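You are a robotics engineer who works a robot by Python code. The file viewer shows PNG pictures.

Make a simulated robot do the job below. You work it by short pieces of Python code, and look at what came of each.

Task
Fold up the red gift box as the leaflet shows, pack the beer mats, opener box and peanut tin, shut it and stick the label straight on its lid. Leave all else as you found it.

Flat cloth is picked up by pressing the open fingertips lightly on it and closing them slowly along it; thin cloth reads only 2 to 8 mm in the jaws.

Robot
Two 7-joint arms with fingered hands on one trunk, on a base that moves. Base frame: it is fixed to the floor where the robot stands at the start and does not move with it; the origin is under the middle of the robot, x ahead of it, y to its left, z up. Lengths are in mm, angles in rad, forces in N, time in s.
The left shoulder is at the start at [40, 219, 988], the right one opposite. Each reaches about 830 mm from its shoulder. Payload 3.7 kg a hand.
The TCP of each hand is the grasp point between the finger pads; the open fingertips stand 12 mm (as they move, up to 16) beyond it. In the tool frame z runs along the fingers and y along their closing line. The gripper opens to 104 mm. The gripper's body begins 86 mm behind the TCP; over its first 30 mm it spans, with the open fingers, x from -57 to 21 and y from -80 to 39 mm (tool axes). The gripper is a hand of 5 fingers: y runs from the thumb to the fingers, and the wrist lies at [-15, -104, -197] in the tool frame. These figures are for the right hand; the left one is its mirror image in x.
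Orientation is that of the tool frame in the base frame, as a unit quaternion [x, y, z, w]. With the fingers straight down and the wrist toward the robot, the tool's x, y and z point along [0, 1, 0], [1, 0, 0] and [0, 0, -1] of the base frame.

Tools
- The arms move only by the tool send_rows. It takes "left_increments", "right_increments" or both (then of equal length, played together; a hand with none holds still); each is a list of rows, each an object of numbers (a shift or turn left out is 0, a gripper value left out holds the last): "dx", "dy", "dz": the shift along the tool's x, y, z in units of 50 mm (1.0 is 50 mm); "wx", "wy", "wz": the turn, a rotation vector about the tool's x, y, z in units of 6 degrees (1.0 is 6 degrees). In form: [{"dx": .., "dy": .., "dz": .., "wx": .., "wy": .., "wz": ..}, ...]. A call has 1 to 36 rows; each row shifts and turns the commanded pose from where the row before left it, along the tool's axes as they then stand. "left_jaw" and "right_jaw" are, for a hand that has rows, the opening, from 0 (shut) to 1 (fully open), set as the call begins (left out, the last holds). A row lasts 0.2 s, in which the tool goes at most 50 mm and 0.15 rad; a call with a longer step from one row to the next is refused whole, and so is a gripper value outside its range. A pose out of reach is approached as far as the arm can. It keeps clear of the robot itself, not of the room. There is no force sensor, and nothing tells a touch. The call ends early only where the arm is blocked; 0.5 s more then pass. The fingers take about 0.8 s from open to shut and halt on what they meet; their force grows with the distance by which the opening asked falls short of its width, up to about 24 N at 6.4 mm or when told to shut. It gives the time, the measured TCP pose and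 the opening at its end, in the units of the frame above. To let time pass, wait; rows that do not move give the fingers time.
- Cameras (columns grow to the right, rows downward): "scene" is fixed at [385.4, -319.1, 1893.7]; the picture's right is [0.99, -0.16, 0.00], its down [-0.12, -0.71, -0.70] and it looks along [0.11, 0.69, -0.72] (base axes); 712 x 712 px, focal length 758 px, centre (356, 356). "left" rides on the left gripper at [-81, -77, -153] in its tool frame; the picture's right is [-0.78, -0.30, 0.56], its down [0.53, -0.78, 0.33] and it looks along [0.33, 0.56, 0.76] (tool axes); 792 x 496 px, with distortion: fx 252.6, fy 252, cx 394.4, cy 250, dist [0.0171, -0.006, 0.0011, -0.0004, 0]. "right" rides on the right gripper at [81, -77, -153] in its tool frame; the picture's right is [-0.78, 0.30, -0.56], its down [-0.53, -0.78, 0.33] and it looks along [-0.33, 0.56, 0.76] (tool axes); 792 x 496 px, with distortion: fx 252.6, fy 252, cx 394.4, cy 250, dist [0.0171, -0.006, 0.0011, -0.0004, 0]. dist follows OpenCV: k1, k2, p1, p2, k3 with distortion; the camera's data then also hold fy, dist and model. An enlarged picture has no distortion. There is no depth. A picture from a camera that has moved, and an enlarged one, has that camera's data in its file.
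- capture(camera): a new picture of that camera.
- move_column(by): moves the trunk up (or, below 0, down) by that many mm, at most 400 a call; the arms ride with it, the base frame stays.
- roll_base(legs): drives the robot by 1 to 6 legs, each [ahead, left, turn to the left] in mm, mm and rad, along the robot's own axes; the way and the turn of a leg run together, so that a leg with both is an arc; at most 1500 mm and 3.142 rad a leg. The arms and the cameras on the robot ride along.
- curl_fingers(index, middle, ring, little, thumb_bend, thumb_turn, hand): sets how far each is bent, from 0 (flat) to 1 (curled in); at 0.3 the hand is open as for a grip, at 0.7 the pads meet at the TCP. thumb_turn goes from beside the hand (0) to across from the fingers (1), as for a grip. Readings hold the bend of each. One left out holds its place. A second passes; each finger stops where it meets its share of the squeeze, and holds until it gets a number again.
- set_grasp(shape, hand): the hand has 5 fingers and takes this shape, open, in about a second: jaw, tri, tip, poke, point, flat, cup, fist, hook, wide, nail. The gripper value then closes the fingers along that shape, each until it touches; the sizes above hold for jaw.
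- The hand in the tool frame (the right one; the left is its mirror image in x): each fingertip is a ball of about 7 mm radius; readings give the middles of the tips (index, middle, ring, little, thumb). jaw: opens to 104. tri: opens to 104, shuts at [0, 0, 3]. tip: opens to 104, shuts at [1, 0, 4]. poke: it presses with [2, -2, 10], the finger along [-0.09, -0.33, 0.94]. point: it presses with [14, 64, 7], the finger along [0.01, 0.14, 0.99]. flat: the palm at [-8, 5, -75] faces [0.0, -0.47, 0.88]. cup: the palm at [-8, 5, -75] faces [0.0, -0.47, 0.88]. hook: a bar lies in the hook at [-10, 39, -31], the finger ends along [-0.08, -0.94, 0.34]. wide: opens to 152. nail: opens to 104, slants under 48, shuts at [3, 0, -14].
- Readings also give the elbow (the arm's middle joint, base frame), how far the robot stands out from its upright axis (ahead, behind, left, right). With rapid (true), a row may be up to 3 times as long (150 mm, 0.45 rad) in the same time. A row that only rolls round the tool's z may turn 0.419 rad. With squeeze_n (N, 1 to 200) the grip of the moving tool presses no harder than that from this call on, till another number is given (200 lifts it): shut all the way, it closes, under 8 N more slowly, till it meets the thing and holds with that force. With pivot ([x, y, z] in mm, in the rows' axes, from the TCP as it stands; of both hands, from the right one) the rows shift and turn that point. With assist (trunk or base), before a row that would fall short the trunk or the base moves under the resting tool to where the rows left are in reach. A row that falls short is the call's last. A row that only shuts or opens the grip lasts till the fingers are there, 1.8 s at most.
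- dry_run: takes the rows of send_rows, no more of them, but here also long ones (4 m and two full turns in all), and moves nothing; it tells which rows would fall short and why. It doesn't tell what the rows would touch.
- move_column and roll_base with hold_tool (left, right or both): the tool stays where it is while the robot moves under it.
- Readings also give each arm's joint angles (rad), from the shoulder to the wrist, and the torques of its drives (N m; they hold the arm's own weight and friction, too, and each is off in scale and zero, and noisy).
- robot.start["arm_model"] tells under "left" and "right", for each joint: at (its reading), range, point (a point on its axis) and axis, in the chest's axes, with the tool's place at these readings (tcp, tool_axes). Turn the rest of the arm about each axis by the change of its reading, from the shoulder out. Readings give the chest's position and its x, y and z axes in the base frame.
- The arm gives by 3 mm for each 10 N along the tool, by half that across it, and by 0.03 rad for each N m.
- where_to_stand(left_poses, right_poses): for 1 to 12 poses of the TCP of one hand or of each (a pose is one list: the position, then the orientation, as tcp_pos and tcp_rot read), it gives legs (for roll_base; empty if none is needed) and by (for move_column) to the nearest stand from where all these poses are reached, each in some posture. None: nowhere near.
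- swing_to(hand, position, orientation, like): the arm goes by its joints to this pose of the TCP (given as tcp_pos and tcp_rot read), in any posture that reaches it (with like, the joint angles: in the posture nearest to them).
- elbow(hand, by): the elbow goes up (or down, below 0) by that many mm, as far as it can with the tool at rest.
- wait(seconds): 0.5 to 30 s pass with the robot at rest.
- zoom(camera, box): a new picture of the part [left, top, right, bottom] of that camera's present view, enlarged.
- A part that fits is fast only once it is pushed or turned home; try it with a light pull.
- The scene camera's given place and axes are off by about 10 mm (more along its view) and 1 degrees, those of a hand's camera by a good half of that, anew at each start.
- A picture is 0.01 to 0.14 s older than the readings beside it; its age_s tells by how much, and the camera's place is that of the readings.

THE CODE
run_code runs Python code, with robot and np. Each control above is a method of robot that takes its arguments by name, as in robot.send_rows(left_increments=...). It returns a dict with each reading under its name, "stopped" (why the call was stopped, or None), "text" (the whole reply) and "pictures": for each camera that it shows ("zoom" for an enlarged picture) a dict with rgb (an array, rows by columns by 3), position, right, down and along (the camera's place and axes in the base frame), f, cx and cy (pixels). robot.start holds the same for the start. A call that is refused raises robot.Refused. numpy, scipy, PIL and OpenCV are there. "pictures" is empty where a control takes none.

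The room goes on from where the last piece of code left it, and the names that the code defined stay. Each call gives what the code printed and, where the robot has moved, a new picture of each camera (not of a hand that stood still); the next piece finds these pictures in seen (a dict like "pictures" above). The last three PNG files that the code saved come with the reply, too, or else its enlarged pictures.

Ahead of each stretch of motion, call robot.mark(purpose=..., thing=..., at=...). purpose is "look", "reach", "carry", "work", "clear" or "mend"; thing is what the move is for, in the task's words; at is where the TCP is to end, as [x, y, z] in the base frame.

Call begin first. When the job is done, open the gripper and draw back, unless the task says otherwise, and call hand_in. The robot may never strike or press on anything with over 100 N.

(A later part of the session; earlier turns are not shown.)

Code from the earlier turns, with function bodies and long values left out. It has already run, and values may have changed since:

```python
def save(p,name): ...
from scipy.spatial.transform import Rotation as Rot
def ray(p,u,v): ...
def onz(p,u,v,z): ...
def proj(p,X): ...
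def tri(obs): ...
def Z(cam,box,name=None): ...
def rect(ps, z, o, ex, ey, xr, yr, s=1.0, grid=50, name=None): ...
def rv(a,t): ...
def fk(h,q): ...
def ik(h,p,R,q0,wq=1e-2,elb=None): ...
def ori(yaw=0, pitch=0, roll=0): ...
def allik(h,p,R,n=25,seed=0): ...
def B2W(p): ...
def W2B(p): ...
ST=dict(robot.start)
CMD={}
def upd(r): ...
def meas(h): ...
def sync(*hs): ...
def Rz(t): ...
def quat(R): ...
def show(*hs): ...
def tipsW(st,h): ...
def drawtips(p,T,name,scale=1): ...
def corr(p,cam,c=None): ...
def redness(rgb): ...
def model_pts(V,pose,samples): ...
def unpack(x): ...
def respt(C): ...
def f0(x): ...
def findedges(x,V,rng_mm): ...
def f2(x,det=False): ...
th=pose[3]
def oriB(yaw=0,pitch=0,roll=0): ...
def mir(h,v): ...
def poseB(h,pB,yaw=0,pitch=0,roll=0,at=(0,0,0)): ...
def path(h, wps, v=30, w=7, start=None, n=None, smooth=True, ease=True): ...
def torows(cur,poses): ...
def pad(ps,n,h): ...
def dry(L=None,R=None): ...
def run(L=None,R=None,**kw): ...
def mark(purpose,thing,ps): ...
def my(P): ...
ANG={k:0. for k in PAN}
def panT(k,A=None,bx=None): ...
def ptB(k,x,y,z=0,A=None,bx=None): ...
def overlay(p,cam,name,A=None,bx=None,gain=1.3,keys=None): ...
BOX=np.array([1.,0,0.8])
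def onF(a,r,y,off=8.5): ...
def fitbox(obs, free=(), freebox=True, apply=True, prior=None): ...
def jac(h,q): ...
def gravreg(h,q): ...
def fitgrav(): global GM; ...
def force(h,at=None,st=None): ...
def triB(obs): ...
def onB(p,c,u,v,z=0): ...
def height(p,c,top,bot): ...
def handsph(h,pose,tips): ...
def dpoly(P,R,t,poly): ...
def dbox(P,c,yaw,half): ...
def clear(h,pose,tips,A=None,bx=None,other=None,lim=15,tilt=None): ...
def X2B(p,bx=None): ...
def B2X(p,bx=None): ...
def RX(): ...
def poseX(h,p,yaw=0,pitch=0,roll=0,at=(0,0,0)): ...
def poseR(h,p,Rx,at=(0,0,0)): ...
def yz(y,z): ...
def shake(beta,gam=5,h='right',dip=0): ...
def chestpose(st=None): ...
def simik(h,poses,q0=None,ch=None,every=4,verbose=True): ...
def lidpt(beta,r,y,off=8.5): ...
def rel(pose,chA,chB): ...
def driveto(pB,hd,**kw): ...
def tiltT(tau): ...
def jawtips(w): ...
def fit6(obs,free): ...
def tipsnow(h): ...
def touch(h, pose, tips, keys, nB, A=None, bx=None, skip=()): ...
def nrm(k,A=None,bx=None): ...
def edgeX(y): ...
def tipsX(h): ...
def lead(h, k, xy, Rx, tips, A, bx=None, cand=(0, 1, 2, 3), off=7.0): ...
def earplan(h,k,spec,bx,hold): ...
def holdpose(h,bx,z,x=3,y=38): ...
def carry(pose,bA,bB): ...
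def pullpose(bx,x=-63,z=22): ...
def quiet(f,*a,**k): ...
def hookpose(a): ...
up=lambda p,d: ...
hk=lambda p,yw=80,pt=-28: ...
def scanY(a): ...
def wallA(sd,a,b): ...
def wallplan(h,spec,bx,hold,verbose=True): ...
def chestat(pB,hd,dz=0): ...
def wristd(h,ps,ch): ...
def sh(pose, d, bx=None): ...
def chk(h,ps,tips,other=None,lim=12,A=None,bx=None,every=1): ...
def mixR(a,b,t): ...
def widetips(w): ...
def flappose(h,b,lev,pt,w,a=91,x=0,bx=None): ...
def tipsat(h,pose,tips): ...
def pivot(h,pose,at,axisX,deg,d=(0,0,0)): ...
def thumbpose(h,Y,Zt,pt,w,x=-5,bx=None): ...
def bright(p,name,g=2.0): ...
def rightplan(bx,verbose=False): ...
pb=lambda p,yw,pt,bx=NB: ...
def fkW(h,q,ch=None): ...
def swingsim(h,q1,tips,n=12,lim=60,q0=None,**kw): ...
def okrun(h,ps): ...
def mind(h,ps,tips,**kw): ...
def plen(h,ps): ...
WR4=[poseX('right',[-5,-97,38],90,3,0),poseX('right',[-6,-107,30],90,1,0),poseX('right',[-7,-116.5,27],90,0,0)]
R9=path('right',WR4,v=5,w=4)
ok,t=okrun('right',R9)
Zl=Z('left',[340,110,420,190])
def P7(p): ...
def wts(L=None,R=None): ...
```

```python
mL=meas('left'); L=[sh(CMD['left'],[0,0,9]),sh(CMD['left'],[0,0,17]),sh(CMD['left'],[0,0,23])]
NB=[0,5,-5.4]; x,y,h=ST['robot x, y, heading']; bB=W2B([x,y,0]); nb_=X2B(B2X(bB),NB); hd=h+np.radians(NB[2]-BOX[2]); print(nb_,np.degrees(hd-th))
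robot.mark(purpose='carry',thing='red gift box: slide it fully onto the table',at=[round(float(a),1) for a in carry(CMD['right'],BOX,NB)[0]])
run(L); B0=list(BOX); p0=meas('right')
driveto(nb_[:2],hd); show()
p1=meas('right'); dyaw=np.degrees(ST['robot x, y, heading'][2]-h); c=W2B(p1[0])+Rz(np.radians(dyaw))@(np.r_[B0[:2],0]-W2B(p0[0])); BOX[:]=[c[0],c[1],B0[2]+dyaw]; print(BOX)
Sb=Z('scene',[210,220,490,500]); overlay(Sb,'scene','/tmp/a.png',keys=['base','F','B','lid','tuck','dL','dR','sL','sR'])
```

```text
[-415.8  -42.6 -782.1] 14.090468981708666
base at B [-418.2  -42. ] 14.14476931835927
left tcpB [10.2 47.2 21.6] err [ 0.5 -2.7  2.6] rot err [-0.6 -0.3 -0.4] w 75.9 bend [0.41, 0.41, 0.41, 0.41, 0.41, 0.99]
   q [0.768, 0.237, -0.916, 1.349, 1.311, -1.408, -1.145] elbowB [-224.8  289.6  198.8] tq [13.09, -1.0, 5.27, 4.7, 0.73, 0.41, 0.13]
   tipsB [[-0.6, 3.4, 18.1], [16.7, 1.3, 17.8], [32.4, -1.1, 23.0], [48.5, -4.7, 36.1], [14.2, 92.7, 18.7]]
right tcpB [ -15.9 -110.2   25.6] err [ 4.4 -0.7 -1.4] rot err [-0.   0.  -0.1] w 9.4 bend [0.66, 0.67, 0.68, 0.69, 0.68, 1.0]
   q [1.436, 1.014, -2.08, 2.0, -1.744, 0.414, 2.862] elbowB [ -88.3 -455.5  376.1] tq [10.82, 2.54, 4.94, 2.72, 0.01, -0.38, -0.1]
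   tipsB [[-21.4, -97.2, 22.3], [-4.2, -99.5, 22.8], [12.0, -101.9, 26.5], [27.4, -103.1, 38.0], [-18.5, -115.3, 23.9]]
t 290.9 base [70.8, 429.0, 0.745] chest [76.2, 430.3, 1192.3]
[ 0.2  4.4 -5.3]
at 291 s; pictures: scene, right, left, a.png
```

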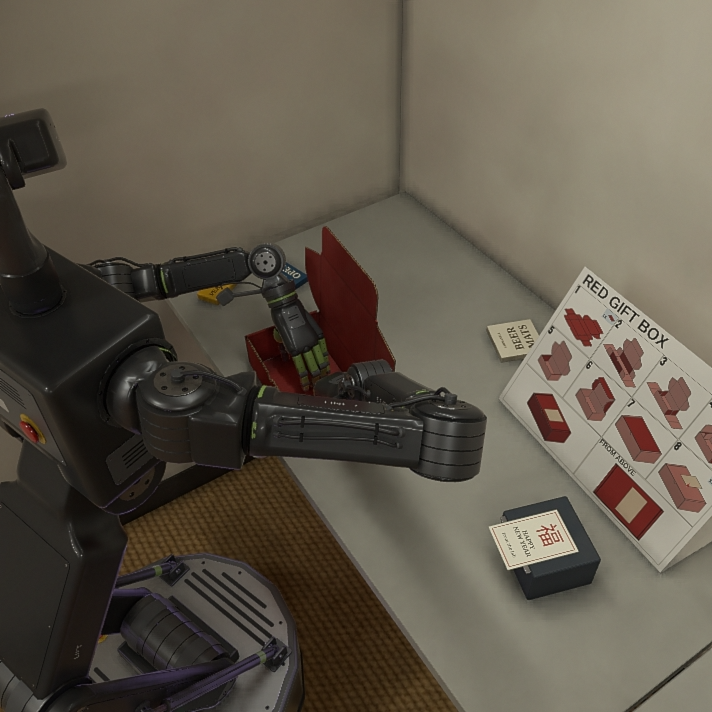

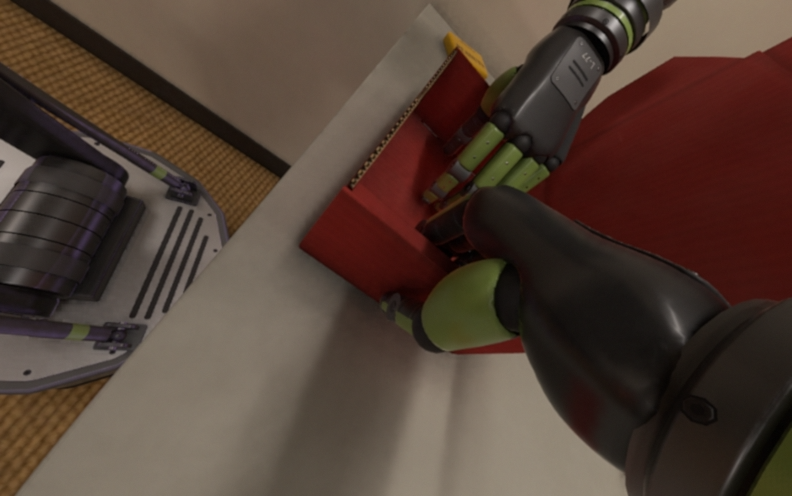

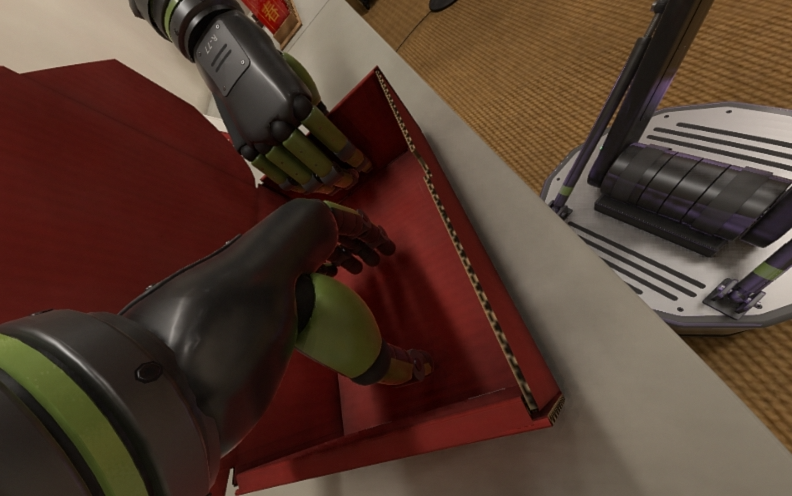

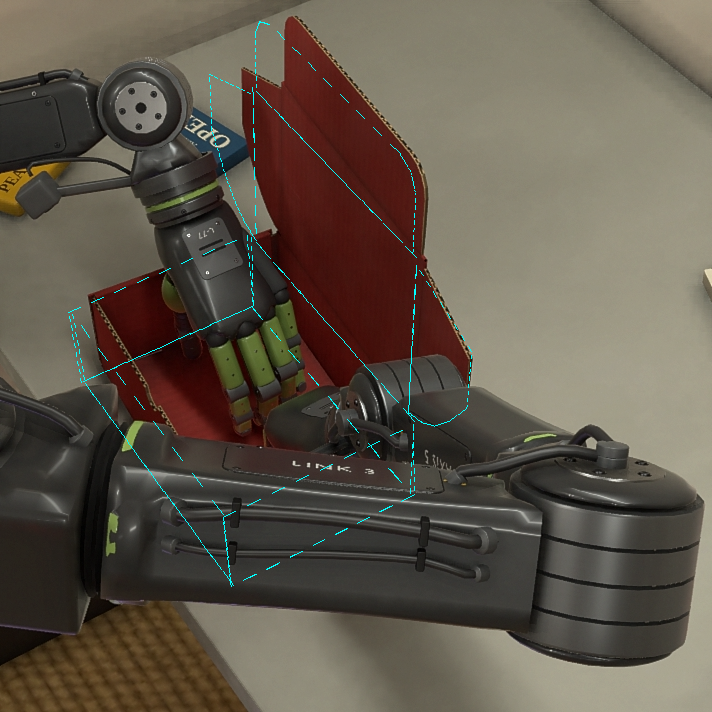

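```python
fitbox([(Sb,'scene','dL',(272,176.2),(243,67)),(Sb,'scene','dR',(272,-176.2),(472,361)),(Sb,'scene','sL',(-77.7,197),(89,295)),(seen['right'],'right','sR',(-77.7,-119.5),(300,246)),(seen['left'],'left','F',(-153,-116.5),(376,68))],free=['B'])
overlay(Sb,'scene','/tmp/a.png',keys=['base','F','B','lid','tuck','dL','dR','sL','sR'])
print(tipsX('left').round(1)); print(tipsX('right').round(1))
def hshake(h,yaw,dip=0):
    # fingers' row upright, tool z level, pointing inward (yaw: turn about the vertical, + brings the wrist to the front)
    sg=1 if h=='left' else -1
    R=yz([1,0,0],[0,-sg,0]); return rv([0,0,1],sg*np.radians(yaw))@rv([1,0,0],sg*np.radians(dip))@R
def dustplan(h,spec,tips,hold,lid=None,verbose=True):
    sg=1 if h=='left' else -1; k='dL' if sg>0 else 'dR'; W=[]
    for a,u,v,yw,dp,ld in spec:
        A=dict(ANG); A[k]=a; A['lid']=ld
        p=lead(h,k,(153+u,sg*(109+v)),hshake(h,yw,dp),tips,A,cand=(0,1))
        if verbose:
            R_,t_=panT(k,A); T=[((W2B(p[0]+p[1]@mir(h,t))-t_)@R_).round().tolist() for t in tips[:3]]
            print(a,[(t[0]-153,abs(t[1])-109,t[2]) for t in T],'|',clear(h,p,tips,A,other=hold,lim=14),'| hold:',clear(*hold,A,lim=14))
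        W.append(p)
    return W
tw=widetips(130)
holdL=holdpose('left',BOX,3,x=8,y=-8); hl=('left',holdL,tw); print(clear(*hl,lim=20))
SD=[(0,68,52,8,0,0),(20,68,54,8,0,8),(45,68,56,8,0,8),(70,70,56,10,0,4),(95,72,56,14,0,0),(120,72,54,20,0,0)]
WD=dustplan('right',SD,widetips(104),hl)
for w in WD: print(B2X(W2B(w[0])).round(), wristd('right',[w],chestpose()).round())
```

```text
box [ 10.    4.  -10.2] {'B': np.float64(86.5)} res [ 0.5  0.9 -0.4 -0.4  0.2  1.9 -1.5 -1.8 -1.   2.8]
[[-10.3  -2.5  18.1]
 [  7.1  -1.4  17.8]
 [ 23.   -1.   23. ]
 [ 39.5  -1.7  36.1]
 [-11.6  88.   18.7]]
[[ -12.9 -105.2   22.3]
 [   4.4 -104.4   22.8]
 [  20.8 -103.9   26.5]
 [  36.2 -102.3   38. ]
 [  -6.8 -122.4   23.9]]
base/tip1:-2 B/palm:10 lid/palm:11 dL/wrist:18 table/tip1:-0
0 [(74.0, 52.0, -8.0), (58.0, 52.0, -9.0), (41.0, 56.0, -11.0)] | dR/f0:-2 | hold: base/tip1:-2 B/palm:10 lid/palm:11 table/tip1:-0
20 [(78.0, 54.0, -9.0), (61.0, 54.0, -8.0), (45.0, 58.0, -9.0)] | dR/tip1:-1 | hold: base/tip1:-2 B/palm:10 lid/wrist:-1 tuck/wrist:4 dL/wrist:1 table/tip1:-0
45 [(78.0, 56.0, -9.0), (61.0, 56.0, -8.0), (45.0, 60.0, -10.0)] | dR/tip1:-1 | hold: base/tip1:-2 B/palm:10 lid/wrist:-1 tuck/wrist:4 dL/wrist:1 table/tip1:-0
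70 [(79.0, 56.0, -9.0), (62.0, 56.0, -8.0), (46.0, 57.0, -12.0)] | dR/tip1:-1 | hold: base/tip1:-2 B/palm:10 lid/wrist:8 tuck/wrist:14 dL/wrist:9 table/tip1:-0
95 [(82.0, 57.0, -9.0), (65.0, 55.0, -8.0), (48.0, 54.0, -12.0)] | dR/tip1:-1 | hold: base/tip1:-2 B/palm:10 lid/palm:11 table/tip1:-0
120 [(82.0, 55.0, -9.0), (65.0, 54.0, -8.0), (49.0, 51.0, -11.0)] | dR/tip1:-1 | hold: base/tip1:-2 B/palm:10 lid/palm:11 table/tip1:-0
[  34. -156.  146.] [338.]
[   6. -158.  149.] [320.]
[ -17. -150.  147.] [311.]
[ -29. -129.  151.] [299.]
[ -30. -101.  157.] [291.]
[-23. -72. 157.] [296.]
at 291 s; pictures: a.png
```

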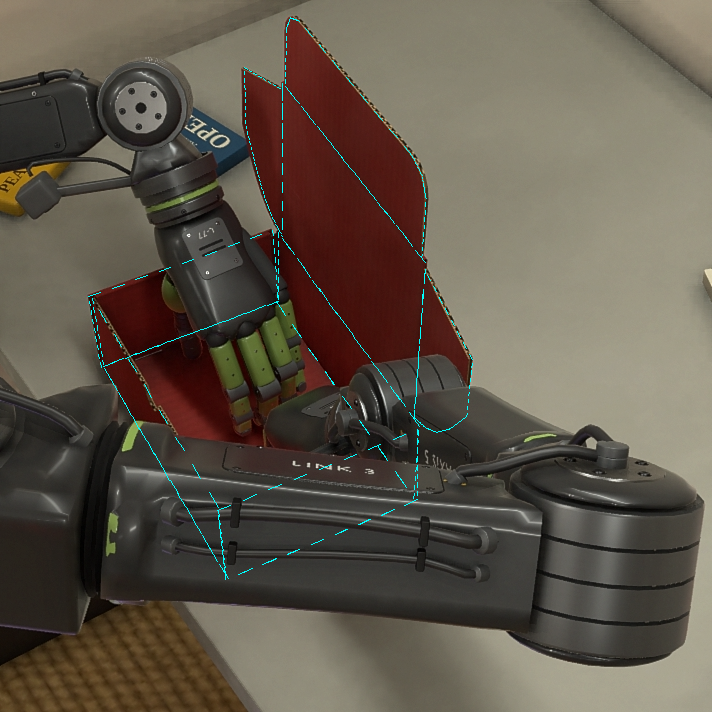

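```python
sync('left')
tw=widetips(114); holdL=holdpose('left',BOX,8,x=8,y=-22); hl=('left',holdL,tw); print(clear(*hl,lim=20))
SD=[(0,66,52,8,0,0),(20,66,54,8,0,7),(45,66,56,8,0,7),(70,68,56,10,0,4),(95,70,56,14,0,0),(123,70,55,20,0,0)]
WD=dustplan('right',SD,widetips(104),hl)
c=CMD['right']; preD=sh(WD[0],[12,-38,0]); 
R1=[c]+path('right',[sh(c,[0,-4,72])+(25,),(sh(c,[0,-85,100])[0],mixR(c[1],preD[1],.4),30),preD+(25,)],w=7.5)
L1=[CMD['left']]*7+path('left',[sh(holdL,[0,0,10])+(15,)])
chk('right',R1,widetips(104),other=('left',L1,widetips(76)),lim=20); print(wristd('right',R1,chestpose()).round())
R2=path('right',[sh(WD[0],[9,-3,0])+(12,)]+WD,start=preD,v=14,w=5)
dry(L1,R1+R2); simik('right',R1+R2,every=4)
```

```text
base/tip1:-3 B/palm:11 lid/palm:11 eBR/f1:16 sR/f1:19 iR/f1:13 table/tip1:-1
0 [(72.0, 52.0, -8.0), (56.0, 52.0, -9.0), (39.0, 56.0, -11.0)] | dR/f0:-2 | hold: base/tip1:-3 B/palm:11 lid/palm:11 iR/f1:13 table/tip1:-1
20 [(76.0, 54.0, -9.0), (59.0, 54.0, -8.0), (42.0, 58.0, -9.0)] | dR/tip1:-0 | hold: base/tip1:-3 B/palm:11 lid/wrist:1 tuck/wrist:4 dL/wrist:8 iR/f1:13 table/tip1:-1
45 [(76.0, 56.0, -9.0), (59.0, 56.0, -8.0), (42.0, 59.0, -11.0)] | dR/tip1:-1 | hold: base/tip1:-3 B/palm:11 lid/wrist:1 tuck/wrist:4 dL/wrist:8 iR/f1:13 table/tip1:-1
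70 [(77.0, 56.0, -9.0), (60.0, 56.0, -8.0), (44.0, 57.0, -12.0)] | dR/tip1:-1 | hold: base/tip1:-3 B/palm:11 lid/wrist:8 tuck/wrist:12 dL/wrist:14 iR/f1:13 table/tip1:-1
95 [(80.0, 57.0, -9.0), (63.0, 55.0, -8.0), (46.0, 54.0, -12.0)] | dR/tip1:-0 | hold: base/tip1:-3 B/palm:11 lid/palm:11 iR/f1:13 table/tip1:-1
123 [(80.0, 56.0, -9.0), (63.0, 55.0, -8.0), (47.0, 52.0, -11.0)] | dR/tip1:-0 | hold: base/tip1:-3 B/palm:11 lid/palm:11 iR/f1:13 table/tip1:-1
   right 0 base/tip1:14 eFR/palm:11 eBR/palm:9 sR/palm:7 pR/palm:2 iR/palm:2 table/tip1:16
   right 1 sR/palm:18 pR/palm:16 iR/palm:16 other/f2:19
   right 8 dR/f3:17
   right 9 dR/f3:15
   right 10 dR/tip3:16
   right 11 dR/tip3:16
   right 12 dR/f2:18
   right 13 dR/f2:17
   right 14 dR/tip2:15
   right 15 dR/tip2:13
   right 16 dR/tip1:11
   right 17 dR/tip1:6
   right 18 dR/tip0:6
   right 19 dR/tip0:10
   right 20 dR/tip0:18
[360. 352. 338. 329. 327. 328. 330. 334. 339. 345. 350. 352. 355. 357. 358. 359. 359. 358. 357. 355. 353. 352.]
left 13 every row is in reach
left fingertips at the last pose, as now bent (base frame): [[448.0, 610.0, 795.0], [464.0, 615.0, 795.0], [480.0, 619.0, 799.0], [495.0, 623.0, 813.0], [425.0, 698.0, 796.0]]
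right 37 every row is in reach
right fingertips at the last pose, as now bent (base frame): [[441.0, 604.0, 944.0], [441.0, 602.0, 926.0], [440.0, 598.0, 910.0], [440.0, 586.0, 894.0], [423.0, 601.0, 939.0]]
   0 [1.43, 1.02, -2.07, 2.02, -1.79, 0.42, 2.91] e0.0 elb [ -83. -458.  374.] wr [ -15. -215.  224.]
   4 [1.58, 1.16, -2.01, 2.15, -1.58, 0.54, 2.84] e0.0 elb [-111. -488.  402.] wr [ -15. -232.  295.]
   8 [1.36, 1.51, -1.9, 2.11, -0.7, 0.42, 2.14] e0.0 elb [-207. -545.  394.] wr [ -35. -348.  261.]
   12 [1.28, 1.6, -2.05, 2.05, 0.35, 0.5, 1.38] e0.0 elb [-237. -555.  398.] wr [ -74. -399.  209.]
   16 [1.17, 1.53, -2.16, 2.03, 1.08, 0.75, 1.03] e0.0 elb [-220. -549.  387.] wr [-112. -396.  162.]
   20 [1.04, 1.38, -2.17, 2.06, 1.57, 1.05, 0.99] e0.0 elb [-187. -533.  360.] wr [-138. -357.  131.]
   24 [1.02, 1.28, -2.15, 2.08, 1.72, 1.1, 0.89] e0.0 elb [-164. -517.  343.] wr [-137. -319.  129.]
   28 [0.95, 1.26, -2.18, 2.19, 1.71, 1.2, 0.76] e0.0 elb [-166. -516.  334.] wr [-181. -304.  131.]
   32 [0.86, 1.09, -2.14, 2.27, 1.85, 1.38, 0.51] e0.0 elb [-141. -484.  295.] wr [-211. -247.  137.]
   36 [0.81, 0.86, -2.02, 2.26, 2.04, 1.58, 0.32] e0.0 elb [-115. -432.  250.] wr [-214. -178.  140.]
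at 291 s; pictures: scene
```

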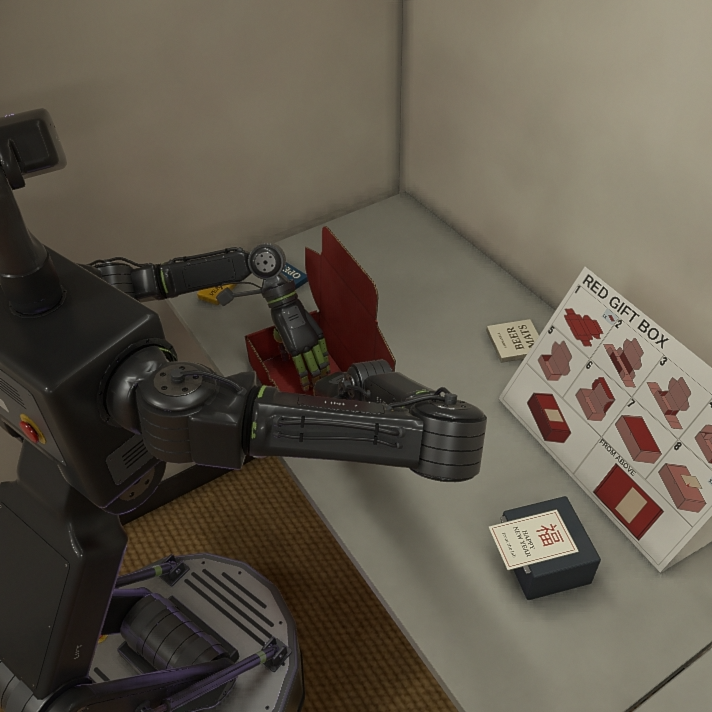

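```python
R1=[c]+path('right',[sh(c,[0,-4,72])+(25,),(sh(c,[-4,-90,98])[0],mixR(c[1],preD[1],.35),30),(sh(preD,[-18,-12,-4])[0],mixR(c[1],preD[1],.8),25),preD+(25,)],w=7.5)
chk('right',R1,widetips(104),other=('left',L1,widetips(76)),lim=14); ok,t=okrun('right',R1+R2[::2]); print(t[:80])
if ok:
    mark('reach','red gift box: right dust flap',R1)
    run(L1,R1,right_jaw=0.68); show(); print(tipsX('right').round(1)); print(tipsX('left').round(1))
    Sb=Z('scene',[210,220,490,500]); overlay(Sb,'scene','/tmp/a.png',keys=['base','F','B','lid','tuck','dL','dR','sL','sR'])
    bright(Z('left',[270,30,450,210]),'/tmp/b.png',2.0)
```

```text
right 0 base/tip1:14 eFR/palm:11 eBR/palm:9 sR/palm:7 pR/palm:2 iR/palm:2
   right 14 dR/tip2:13
   right 15 dR/tip1:9
   right 16 dR/tip1:7
   right 17 dR/tip0:7
   right 18 dR/tip0:11
every row is in reach
right fingertips at the last pose, as now bent (base frame
left tcpB [ 14.  -21.2  16.7] err [ 0.  -2.1 -1.3] rot err [ 0.  0. -0.] w 75.9 bend [0.41, 0.41, 0.41, 0.41, 0.41, 0.99]
   q [0.806, 0.07, -0.979, 1.225, 1.269, -1.398, -1.15] elbowB [-200.2  241.6  196.5] tq [13.83, -3.5, 5.04, 4.67, 0.83, 0.33, 0.08]
   tipsB [[-0.2, -63.9, 12.8], [16.8, -67.3, 12.4], [32.3, -71.0, 17.5], [48.2, -76.0, 30.5], [21.6, 23.9, 14.2]]
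right tcpB [  23.1 -197.1  142.7] err [ 2.1 -2.1 -0.9] rot err [-0.   0.  -0.2] w 98.8 bend [0.31, 0.3, 0.3, 0.31, 0.34, 0.97]
   q [1.019, 1.361, -2.154, 2.054, 1.627, 1.079, 1.002] elbowB [-186.1 -530.4  357. ] tq [6.5, 6.44, 3.92, 3.84, -0.57, 0.86, -0.24]
   tipsB [[78.6, -212.3, 149.4], [80.1, -212.2, 131.9], [78.7, -215.9, 114.7], [70.8, -233.1, 100.2], [-32.0, -176.7, 142.7]]
t 301.3 base [70.8, 428.9, 0.745] chest [77.3, 428.7, 1192.1]
[[ 105.9 -200.7  149.4]
 [ 107.4 -200.3  131.9]
 [ 106.6 -204.2  114.7]
 [ 102.  -222.5  100.2]
 [  -9.3 -185.3  142.7]]
[[  2.  -68.7  12.8]
 [ 19.4 -69.   12.4]
 [ 35.3 -69.9  17.5]
 [ 51.8 -72.   30.5]
 [  7.9  21.6  14.2]]
at 301 s; pictures: scene, right, left, a.png, b.png
```

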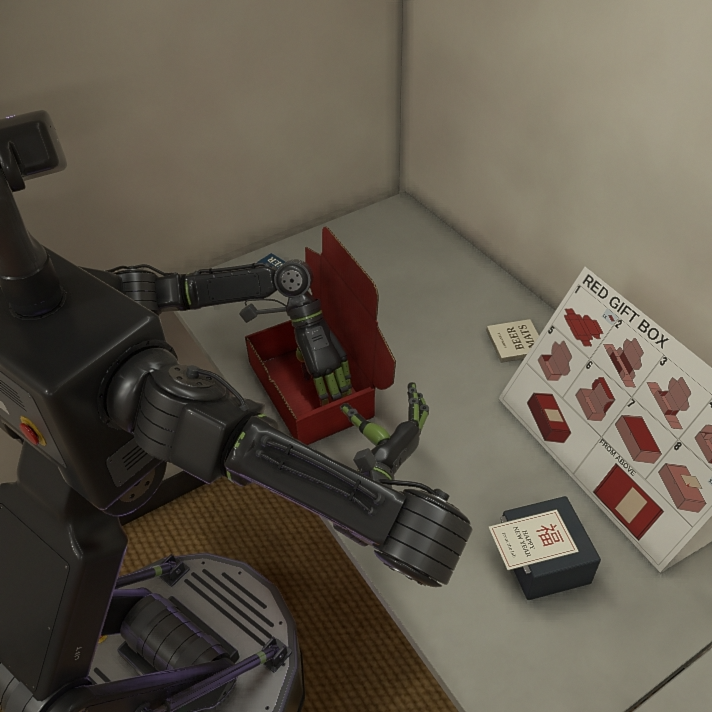

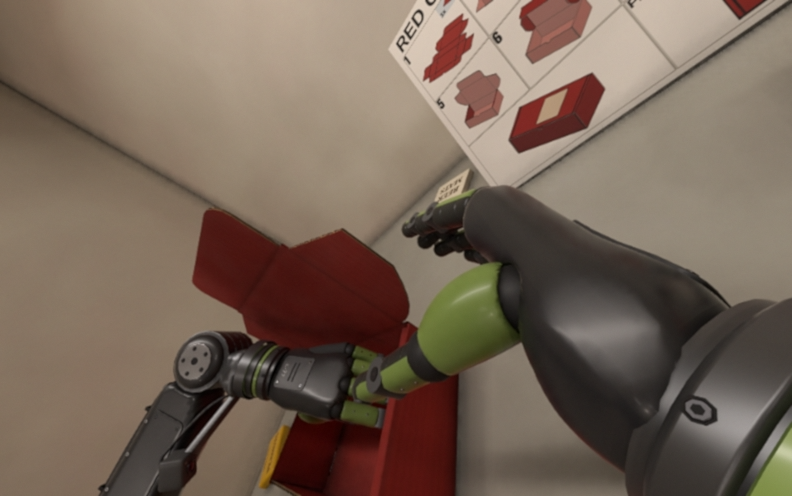

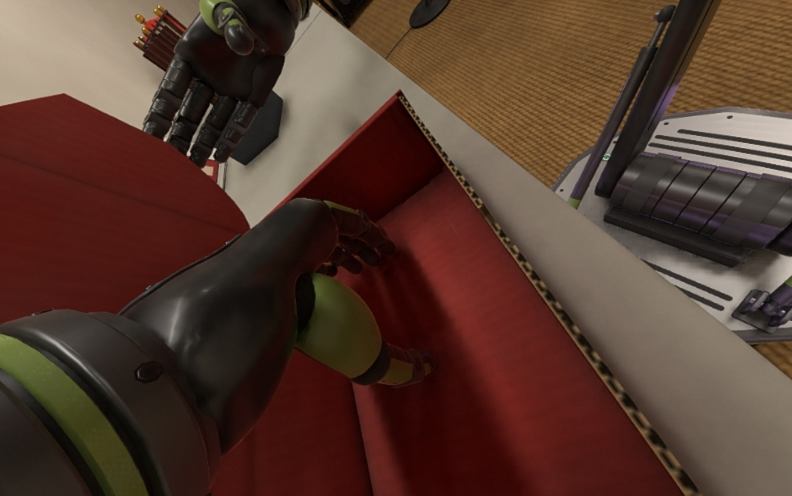

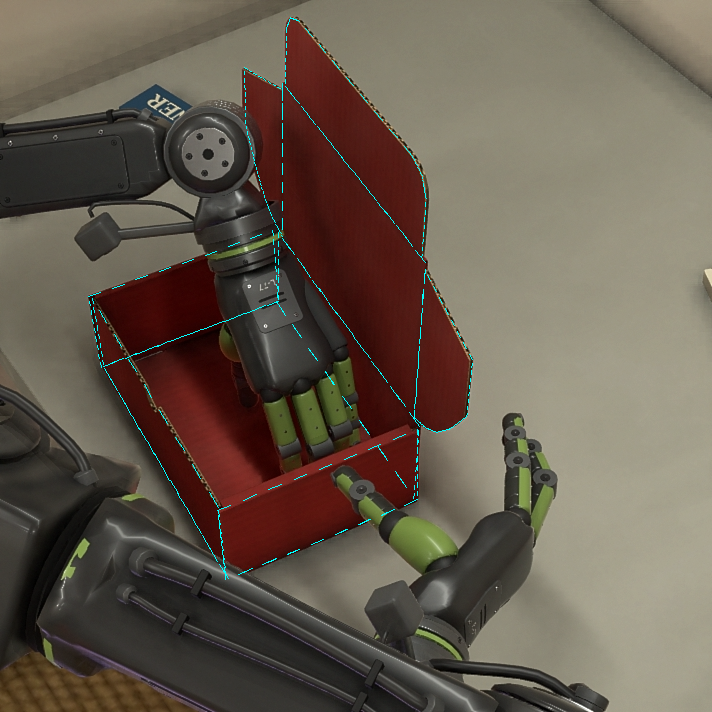

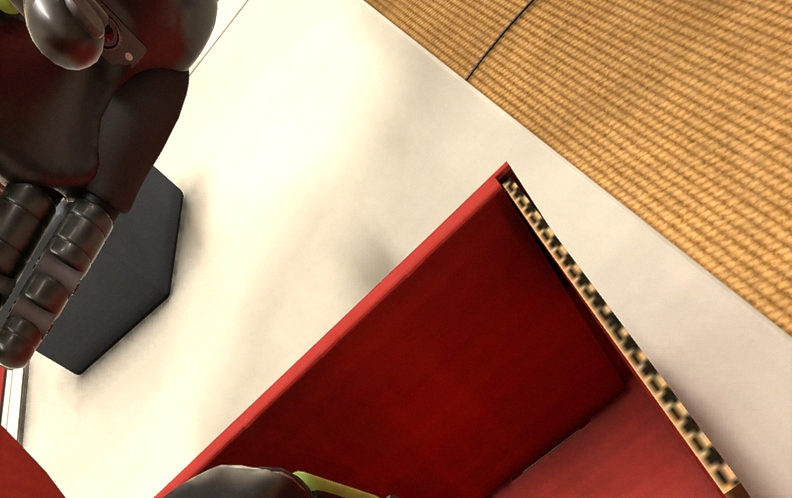

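```python
L2=[CMD['left']]+[sh(holdL,[0,3,d]) for d in (3,-5,-11,-15)]
R2=[CMD['right']]*2+path('right',[sh(WD[0],[8,-1,0])+(12,)]+WD[:3],v=11,w=5)
mark('work','red gift box: right dust flap',R2)
run(L2,R2,left_jaw=0.75); show(); force('left',at=(0,0,0)); force('right',at=(0,59,4)); print(tipsX('right').round(1)); print(tipsX('left').round(1))
Sb=Z('scene',[210,220,490,500]); overlay(Sb,'scene','/tmp/a.png',keys=['base','F','B','lid','tuck','dL','dR','sL','sR'],A={**ANG,'dR':45,'lid':7})
```

```text
left tcpB [ 14.8 -18.    5.9] err [ 0.3 -1.9 12.9] rot err [-1.6 -0.4 -0.5] w 114.7 bend [0.28, 0.27, 0.27, 0.25, 0.16, 0.97]
   q [0.796, 0.065, -0.969, 1.178, 1.285, -1.377, -1.216] elbowB [-201.8  239.3  197.8] tq [3.74, -2.28, -2.03, -1.22, -1.98, 1.16, -0.02]
   tipsB [[-3.1, -79.5, 7.9], [13.0, -83.6, 6.2], [31.0, -86.3, 9.7], [45.5, -86.6, 31.7], [26.8, 45.5, 4.8]]
right tcpB [ -33.2 -143.6  146.7] err [-0.8 -3.2  1.3] rot err [-0.  -0.1 -0.3] w 104.7 bend [0.3, 0.29, 0.3, 0.31, 0.34, 0.97]
   q [0.887, 1.248, -2.14, 2.204, 1.71, 1.22, 0.726] elbowB [-169.7 -511.9  329.3] tq [6.27, 4.44, 2.82, 5.48, -1.33, 0.49, -0.31]
   tipsB [[23.2, -158.6, 152.3], [25.1, -159.1, 134.9], [22.7, -162.9, 118.5], [14.5, -179.6, 104.3], [-88.4, -123.1, 146.6]]
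t 304.6 base [70.8, 428.9, 0.745] chest [72.1, 427.8, 1192.8]
left pushes with (B) [  4.3  -7.3 -30.8] resid [ 0.2 -1.1  0.   0.2 -0.6  0.   0.3]
right pushes with (B) [-1.3  2.   0.5] resid [ 0.5 -0.6 -0.3  1.1  0.2  0.1  0.3]
[[  41.9 -157.7  152.3]
 [  43.8 -157.8  134.9]
 [  42.1 -162.   118.5]
 [  37.  -179.9  104.3]
 [ -74.2 -142.5  146.6]]
[[  1.9 -84.5   7.9]
 [ 18.5 -85.7   6.2]
 [ 36.7 -85.1   9.7]
 [ 51.  -82.9  31.7]
 [  9.2  43.8   4.8]]
at 305 s; pictures: scene, right, left, a.png
```

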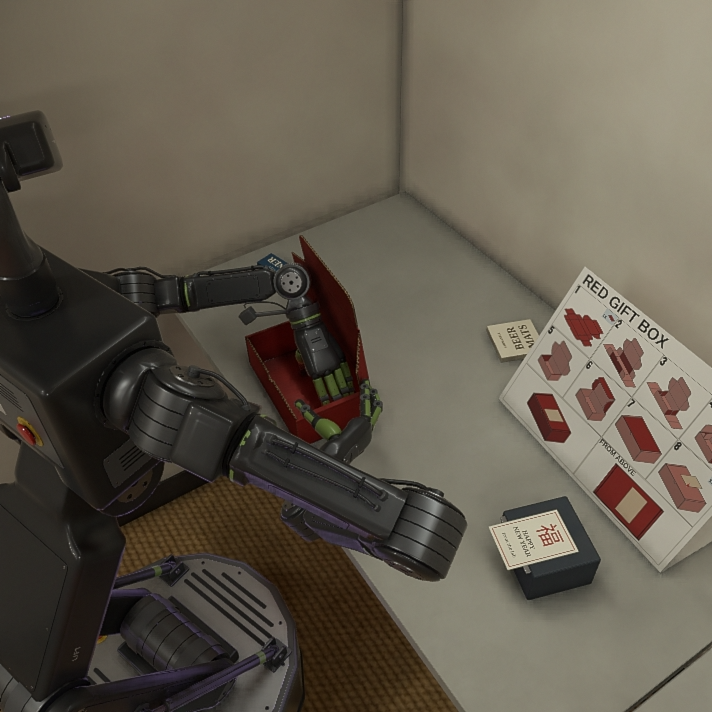

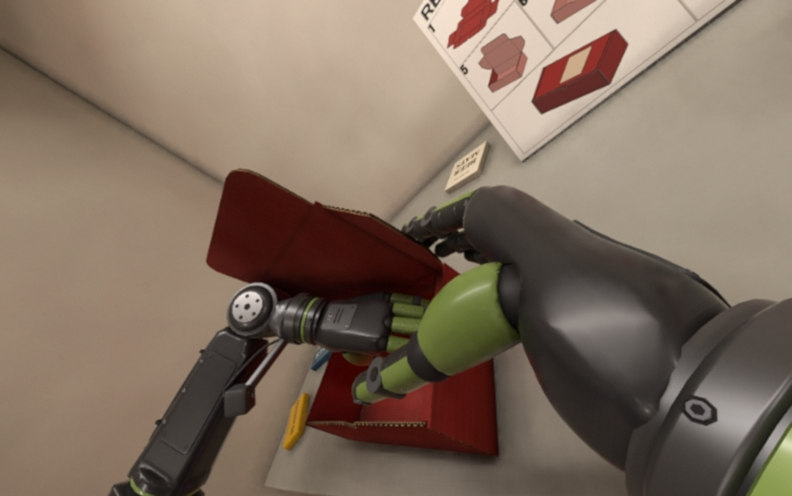

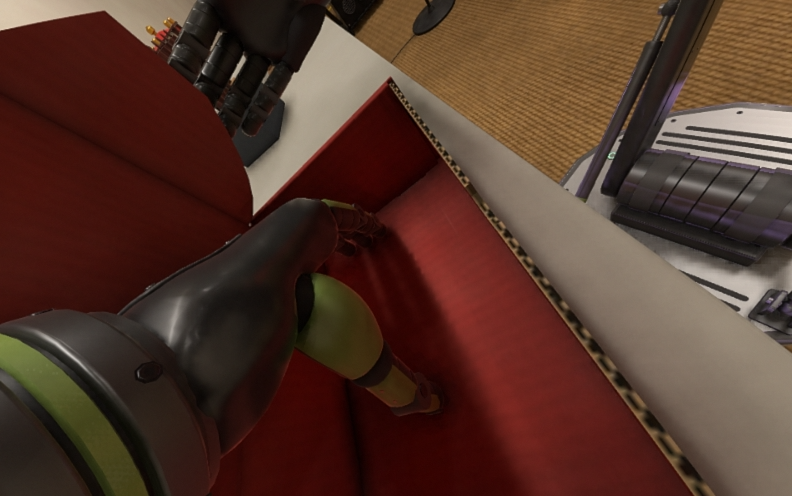

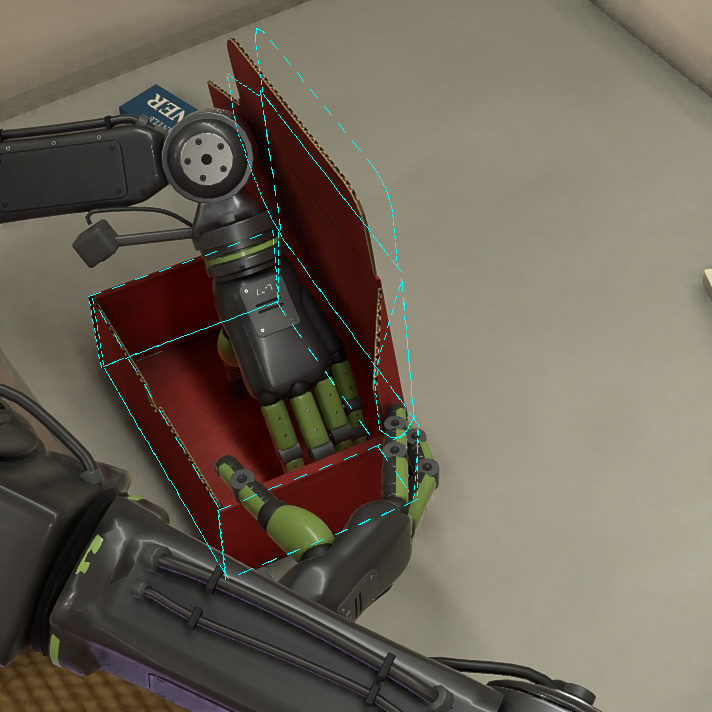

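```python
ANG['lid']=14; ANG['dR']=30
fitbox([(Sb,'scene','dL',(272,176.2),(210,81)),(seen['right'],'right','lid',(302.5,-109),(318,203)),(seen['left'],'left','dR',(272,-176.2),(104,11))],free=['lid','dR'],freebox=False)
SD2=[(52,66,57,8,0,13),(75,67,57,10,0,10),(98,69,56,14,0,5),(122,70,55,20,0,0)]
WD2=dustplan('right',SD2,widetips(104),hl,verbose=False)
R3=path('right',WD2,v=11,w=5)
mark('work','red gift box: right dust flap',R3)
run(R=R3); show('right'); force('right',at=(0,59,4)); print(tipsX('right').round(1))
ANG['lid']=0; ANG['dR']=122
Sb=Z('scene',[210,220,490,500]); overlay(Sb,'scene','/tmp/a.png',keys=['base','F','B','lid','tuck','dL','dR','sL','sR'])
```

```text
box [ 10.    4.  -10.2] {'lid': np.float64(12.7), 'dR': np.float64(40.6)} res [ 1.8 -0.8 -2.7 -0.9  2.   1.2]
right tcpB [-23.9 -63.2 156.5] err [ 1.1 -2.4  1.3] rot err [-0.2  0.  -0.2] w 98.4 bend [0.3, 0.31, 0.31, 0.31, 0.34, 0.97]
   q [0.763, 0.887, -1.953, 2.26, 2.033, 1.534, 0.311] elbowB [-128.1 -439.6  248.6] tq [8.2, 3.91, 3.29, 4.87, -1.15, -0.02, -0.17]
   tipsB [[28.4, -90.5, 162.1], [28.4, -88.9, 145.3], [26.8, -93.6, 128.3], [15.3, -108.4, 114.1], [-73.6, -31.8, 156.4]]
t 307.3 base [70.8, 428.8, 0.745] chest [72.4, 427.7, 1192.8]
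right pushes with (B) [ 0.6  1.5 -0.3] resid [ 0.6  0.2 -0.   0.7  0.  -0.1  0.4]
[[  34.9  -89.7  162.1]
 [  34.6  -88.2  145.3]
 [  33.9  -93.1  128.3]
 [  25.2 -109.6  114.1]
 [ -75.9  -50.   156.4]]
at 307 s; pictures: scene, right, a.png
```

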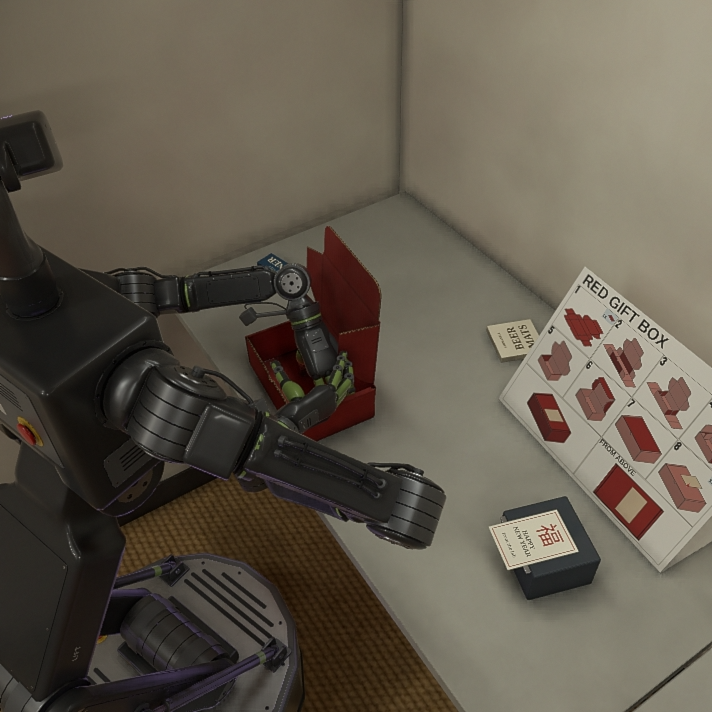

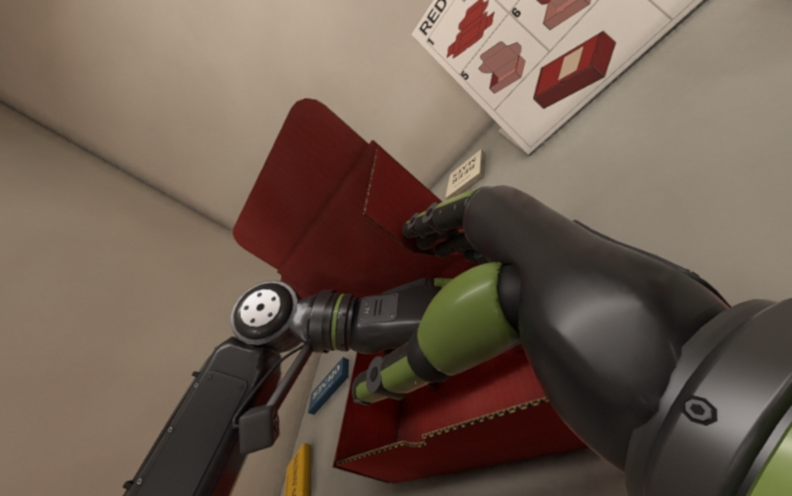

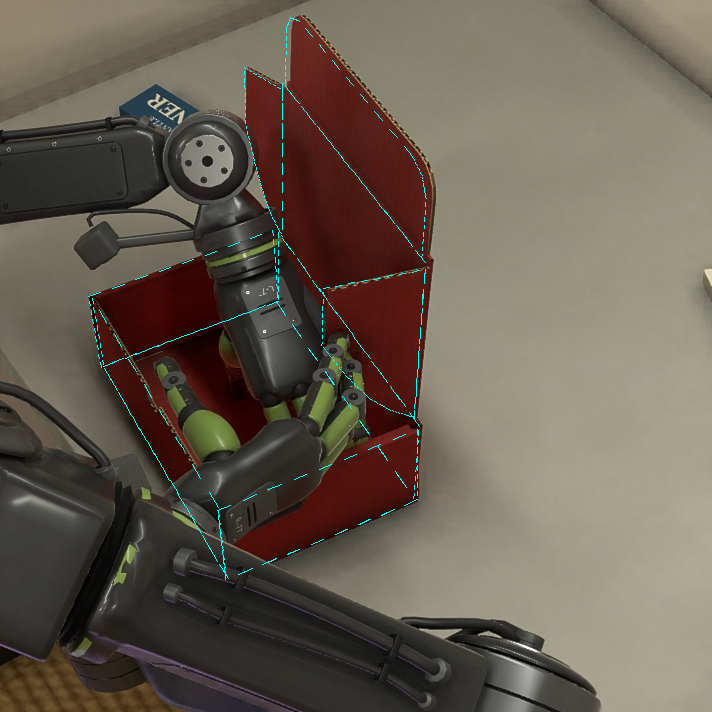

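```python
ANG['dR']=89
holdR=poseX('right',[-9,28,11],46,0,0); twR=widetips(104); hr=('right',holdR,twR)
print(clear(*hr,lim=25)); print(clear(*hr,{**ANG,'lid':15},lim=25))
SDL=[(0,60,53,8,0,0),(20,60,55,8,0,9),(45,60,57,8,0,13),(75,63,57,10,0,10),(98,66,56,12,0,5),(122,68,55,14,0,0)]
WDL=dustplan('left',SDL,widetips(104),hr)
preL=sh(WDL[0],[12,38,0]); mL=(meas('left')[0],CMD['left'][1])
L1=[CMD['left']]*3+path('left',[sh(mL,[0,1,5])+(15,),sh(mL,[-8,22,100])+(35,),(poseX('left',[-5,150,128])[0],mixR(mL[1],preL[1],.3),40),(sh(preL,[-22,16,-4])[0],mixR(mL[1],preL[1],.8),30),preL+(25,)],w=7.5)
c=CMD['right']; hov=sh(holdR,[-12,-8,100])
ret=sh(c,[-22,-62,5])
R1=path('right',[ret+(20,),(poseX('right',[-55,-95,150])[0],mixR(c[1],hov[1],.45),20),hov+(22,)],w=6.5)
print(len(L1),len(R1))
chk('left',L1,widetips(104),other=('right',R1,twR),lim=14); chk('right',R1,twR,lim=16)
print(wristd('right',R1,chestpose()).round(),wristd('left',L1+WDL,chestpose()).round())
dry(L1+path('left',WDL,start=preL,v=25),R1+path('right',[holdR],start=hov)); simik('right',R1,every=3)
```

```text
base/tip1:-2 F/thumb:16 B/tip3:7 lid/f3:21 table/tip1:-0
base/tip1:-2 F/thumb:16 B/tip3:7 lid/f3:21 table/tip1:-0
0 [(66.0, 53.0, -8.0), (50.0, 53.0, -9.0), (33.0, 57.0, -11.0)] | dL/f0:-2 | hold: base/tip1:-2 B/tip3:7 table/tip1:-0
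20 [(70.0, 55.0, -9.0), (53.0, 55.0, -8.0), (37.0, 59.0, -8.0)] | dL/tip1:-0 | hold: base/tip1:-2 B/tip3:7 table/tip1:-0
45 [(71.0, 56.0, -10.0), (55.0, 57.0, -8.0), (38.0, 62.0, -9.0)] | dL/tip1:-0 | hold: base/tip1:-2 B/tip3:7 table/tip1:-0
75 [(73.0, 56.0, -9.0), (56.0, 58.0, -8.0), (40.0, 60.0, -12.0)] | dL/tip1:-1 | hold: base/tip1:-2 B/tip3:7 table/tip1:-0
98 [(76.0, 56.0, -9.0), (59.0, 56.0, -8.0), (42.0, 56.0, -12.0)] | dL/tip1:-1 | hold: base/tip1:-2 B/tip3:7 table/tip1:-0
122 [(78.0, 56.0, -9.0), (61.0, 55.0, -8.0), (45.0, 52.0, -11.0)] | dL/tip1:-1 | hold: base/tip1:-2 B/tip3:7 table/tip1:-0
25 21
   left 0 base/thumb:-8 B/palm:10 lid/palm:14 table/tip1:-18
   left 1 base/thumb:-8 B/palm:10 lid/palm:14 table/tip1:-18
   left 2 base/thumb:-8 B/palm:10 lid/palm:14 table/tip1:-18
   left 3 base/tip1:-7 B/palm:10 lid/palm:12 table/tip1:-12
   left 4 base/tip1:4 B/palm:12 lid/palm:11 table/tip1:6
   left 11 dL/f3:14
   left 12 dL/f3:9
   left 13 dL/f3:4
   left 14 dL/f3:-0
   left 15 dL/tip3:1
   left 16 dL/f2:2 wall/wrist:2
   left 17 dL/f1:7 wall/wrist:-9
   left 18 dL/tip1:8 wall/wrist:-16
   left 19 dL/tip1:11 wall/wrist:-19
   left 20 dL/tip0:14 wall/wrist:-18
   left 21 wall/wrist:-12
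   left 22 wall/wrist:-1
   right 0 dR/tip2:-8
   right 1 dR/tip1:6
   right 6 dR/tip0:12
   right 7 dR/tip0:6
   right 8 dR/tip1:2
   right 9 dR/tip2:0
   right 10 dR/tip2:-2
   right 11 dR/f2:-4
   right 12 dR/tip3:-5
   right 13 dR/f3:-3
   right 14 dR/f3:1
   right 15 dR/f3:11
[295. 285. 280. 277. 268. 259. 251. 242. 235. 227. 221. 217. 216. 218. 225. 236. 251. 270. 292. 317. 331.] [535. 535. 535. 533. 526. 511. 496. 494. 500. 511. 526. 542. 555. 566. 575. 583. 588. 592. 593. 592. 589. 583. 573. 562. 555. 529. 508. 489. 459.
 439. 427.]
left 34 every row is in reach
left fingertips at the last pose, as now bent (base frame): [[432.0, 771.0, 940.0], [433.0, 773.0, 922.0], [431.0, 773.0, 906.0], [418.0, 790.0, 891.0], [321.0, 704.0, 934.0]]
right 26 right hand would fall short: row 11, 12, 13, 17, 18, 19, 20, 21 (row 11: joint 4 at its end (1 is at the shoulder); short by 7.0 mm and 0.122 rad; another posture of the arm reaches the last pose; with assist the robot looks for a place from which the rows are in reach)
right fingertips at the last pose, as now bent (base frame): [[432.0, 752.0, 790.0], [447.0, 743.0, 789.0], [462.0, 737.0, 793.0], [475.0, 729.0, 812.0], [386.0, 643.0, 791.0]]
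   0 [0.75, 0.91, -1.97, 2.27, 2.0, 1.53, 0.33] e0.0 elb [-134. -448.  252.] wr [-221. -191.  141.]
   3 [0.72, 1.07, -2.06, 2.34, 1.86, 1.53, 0.38] e0.0 elb [-159. -486.  278.] wr [-246. -238.  147.]
   6 [0.86, 1.21, -2.09, 2.44, 1.97, 1.26, 0.12] e0.0 elb [-166. -508.  318.] wr [-227. -256.  182.]
   9 [1.38, 1.12, -2.51, 2.48, 2.2, 1.19, -0.09] e7.7 elb [-118. -486.  366.] wr [-199. -251.  210.]
   12 [1.61, 1.01, -2.54, 2.48, 2.55, 1.02, -0.39] e18.0 elb [ -88. -461.  401.] wr [-162. -226.  241.]
   15 [1.74, 0.79, -2.54, 2.47, 2.83, 1.06, -0.62] e24.9 elb [ -47. -403.  433.] wr [-148. -187.  261.]
   18 [1.77, 0.63, -2.54, 2.29, 2.83, 0.88, -0.71] e67.1 elb [ -28. -358.  446.] wr [-104. -158.  245.]
   20 [1.8, 0.53, -2.54, 2.15, 2.83, 0.7, -0.71] e87.0 elb [ -21. -330.  457.] wr [ -68. -137.  242.]
at 307 s; pictures: scene
```

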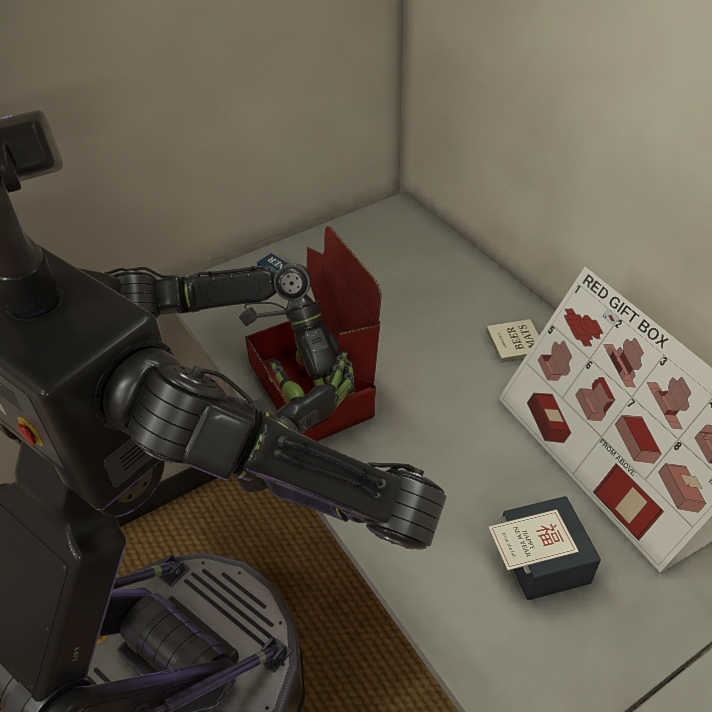

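```python
ret=sh(c,[-35,-45,12]); R1=path('right',[sh(c,[-8,-30,3])+(15,),ret+(15,)])
qr=simik('right',R1,verbose=False); print(qr.round(2),wristd('right',R1,chestpose()).round())
for hv in (sh(holdR,[-5,-5,95]),poseX('right',[-35,0,110],60,0,0)):
    for el in ([0.8,0.5,-1.0,2.0,1.1,-1.1,-0.2],[1.0,0.7,-1.4,2.0,1.1,-0.8,0.2]):
        q1=simik('right',[hv]*3,q0=el,verbose=False); print('target',q1.round(2)); swingsim('right',q1,twR,q0=qr,n=8,lim=40)
```

```text
[ 0.7  1.  -2.   2.4  1.9  1.6  0.3] [299. 293. 288. 282. 274. 270.]
target [ 0.6  0.4 -0.9  2.1  0.4 -1.6  0.7]
0.00 tcp [-67. -99. 167.] elb [-153. -469.  259.] dR/tip1:20
0.12 tcp [-110.   -7.  212.] elb [-144. -451.  245.] 
0.25 tcp [-170.   54.  238.] elb [-136. -431.  231.] 
0.38 tcp [-220.   90.  230.] elb [-130. -411.  219.] 
0.50 tcp [-237.  112.  195.] elb [-125. -390.  207.] 
0.62 tcp [-210.  122.  150.] elb [-122. -369.  197.] 
0.75 tcp [-146.  117.  116.] elb [-120. -347.  189.] 
0.88 tcp [-66.  86. 101.] elb [-119. -326.  181.] F/tip0:22 eFL/tip1:20 sL/tip1:16 pL/tip1:16 iL/tip1:16
1.00 tcp [  0.  29. 106.] elb [-119. -304.  174.] F/thumb:24 B/tip2:35 lid/tip3:18
target [ 1.   0.5 -1.3  2.1  0.5 -1.4  1. ]
0.00 tcp [-67. -99. 167.] elb [-153. -469.  259.] dR/tip1:20
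0.12 tcp [-104.  -15.  207.] elb [-140. -454.  253.] 
0.25 tcp [-159.   42.  227.] elb [-127. -438.  249.] 
0.38 tcp [-209.   74.  216.] elb [-114. -422.  246.] 
0.50 tcp [-232.   89.  179.] elb [-102. -405.  245.] 
0.62 tcp [-215.   91.  132.] elb [ -91. -387.  245.] 
0.75 tcp [-160.   84.   96.] elb [ -80. -369.  247.] F/f3:35
0.88 tcp [-81.  64.  85.] elb [ -70. -351.  250.] F/tip0:-2 eFL/tip0:11 sL/tip0:13 pL/tip0:8 iL/tip0:8
1.00 tcp [  0.  29. 106.] elb [ -61. -333.  255.] F/thumb:24 B/tip2:35 lid/tip3:18
target [ 0.6  0.5 -0.9  2.2  0.6 -1.5  0.5]
0.00 tcp [-67. -99. 167.] elb [-153. -469.  259.] dR/tip1:20
0.12 tcp [-105.  -13.  210.] elb [-145. -455.  248.] 
0.25 tcp [-159.   45.  238.] elb [-139. -440.  237.] 
0.38 tcp [-208.   79.  237.] elb [-133. -424.  227.] 
0.50 tcp [-230.   96.  209.] elb [-129. -408.  217.] 
0.62 tcp [-215.  102.  167.] elb [-125. -392.  209.] 
0.75 tcp [-164.   93.  130.] elb [-123. -376.  201.] 
0.88 tcp [-92.  64. 110.] elb [-121. -360.  193.] F/tip1:28 eFL/tip1:35 sL/tip1:35 pL/tip1:33 iL/tip1:33
1.00 tcp [-24.  10. 110.] elb [-120. -344.  187.] F/thumb:23
target [ 1.   0.7 -1.3  2.2  0.7 -1.3  0.8]
0.00 tcp [-67. -99. 167.] elb [-153. -469.  259.] dR/tip1:20
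0.12 tcp [-99. -21. 207.] elb [-141. -458.  256.] 
0.25 tcp [-149.   33.  230.] elb [-130. -446.  255.] 
0.38 tcp [-197.   63.  226.] elb [-119. -434.  254.] 
0.50 tcp [-224.   76.  196.] elb [-108. -421.  255.] 
0.62 tcp [-216.   76.  154.] elb [ -97. -409.  257.] 
0.75 tcp [-173.   66.  116.] elb [ -87. -396.  259.] 
0.88 tcp [-103.   45.   99.] elb [ -77. -383.  263.] F/tip2:9 pL/tip1:38 iL/tip1:38
1.00 tcp [-24.  10. 110.] elb [ -67. -370.  268.] F/thumb:23
at 307 s; pictures: none, as the robot has not moved
```

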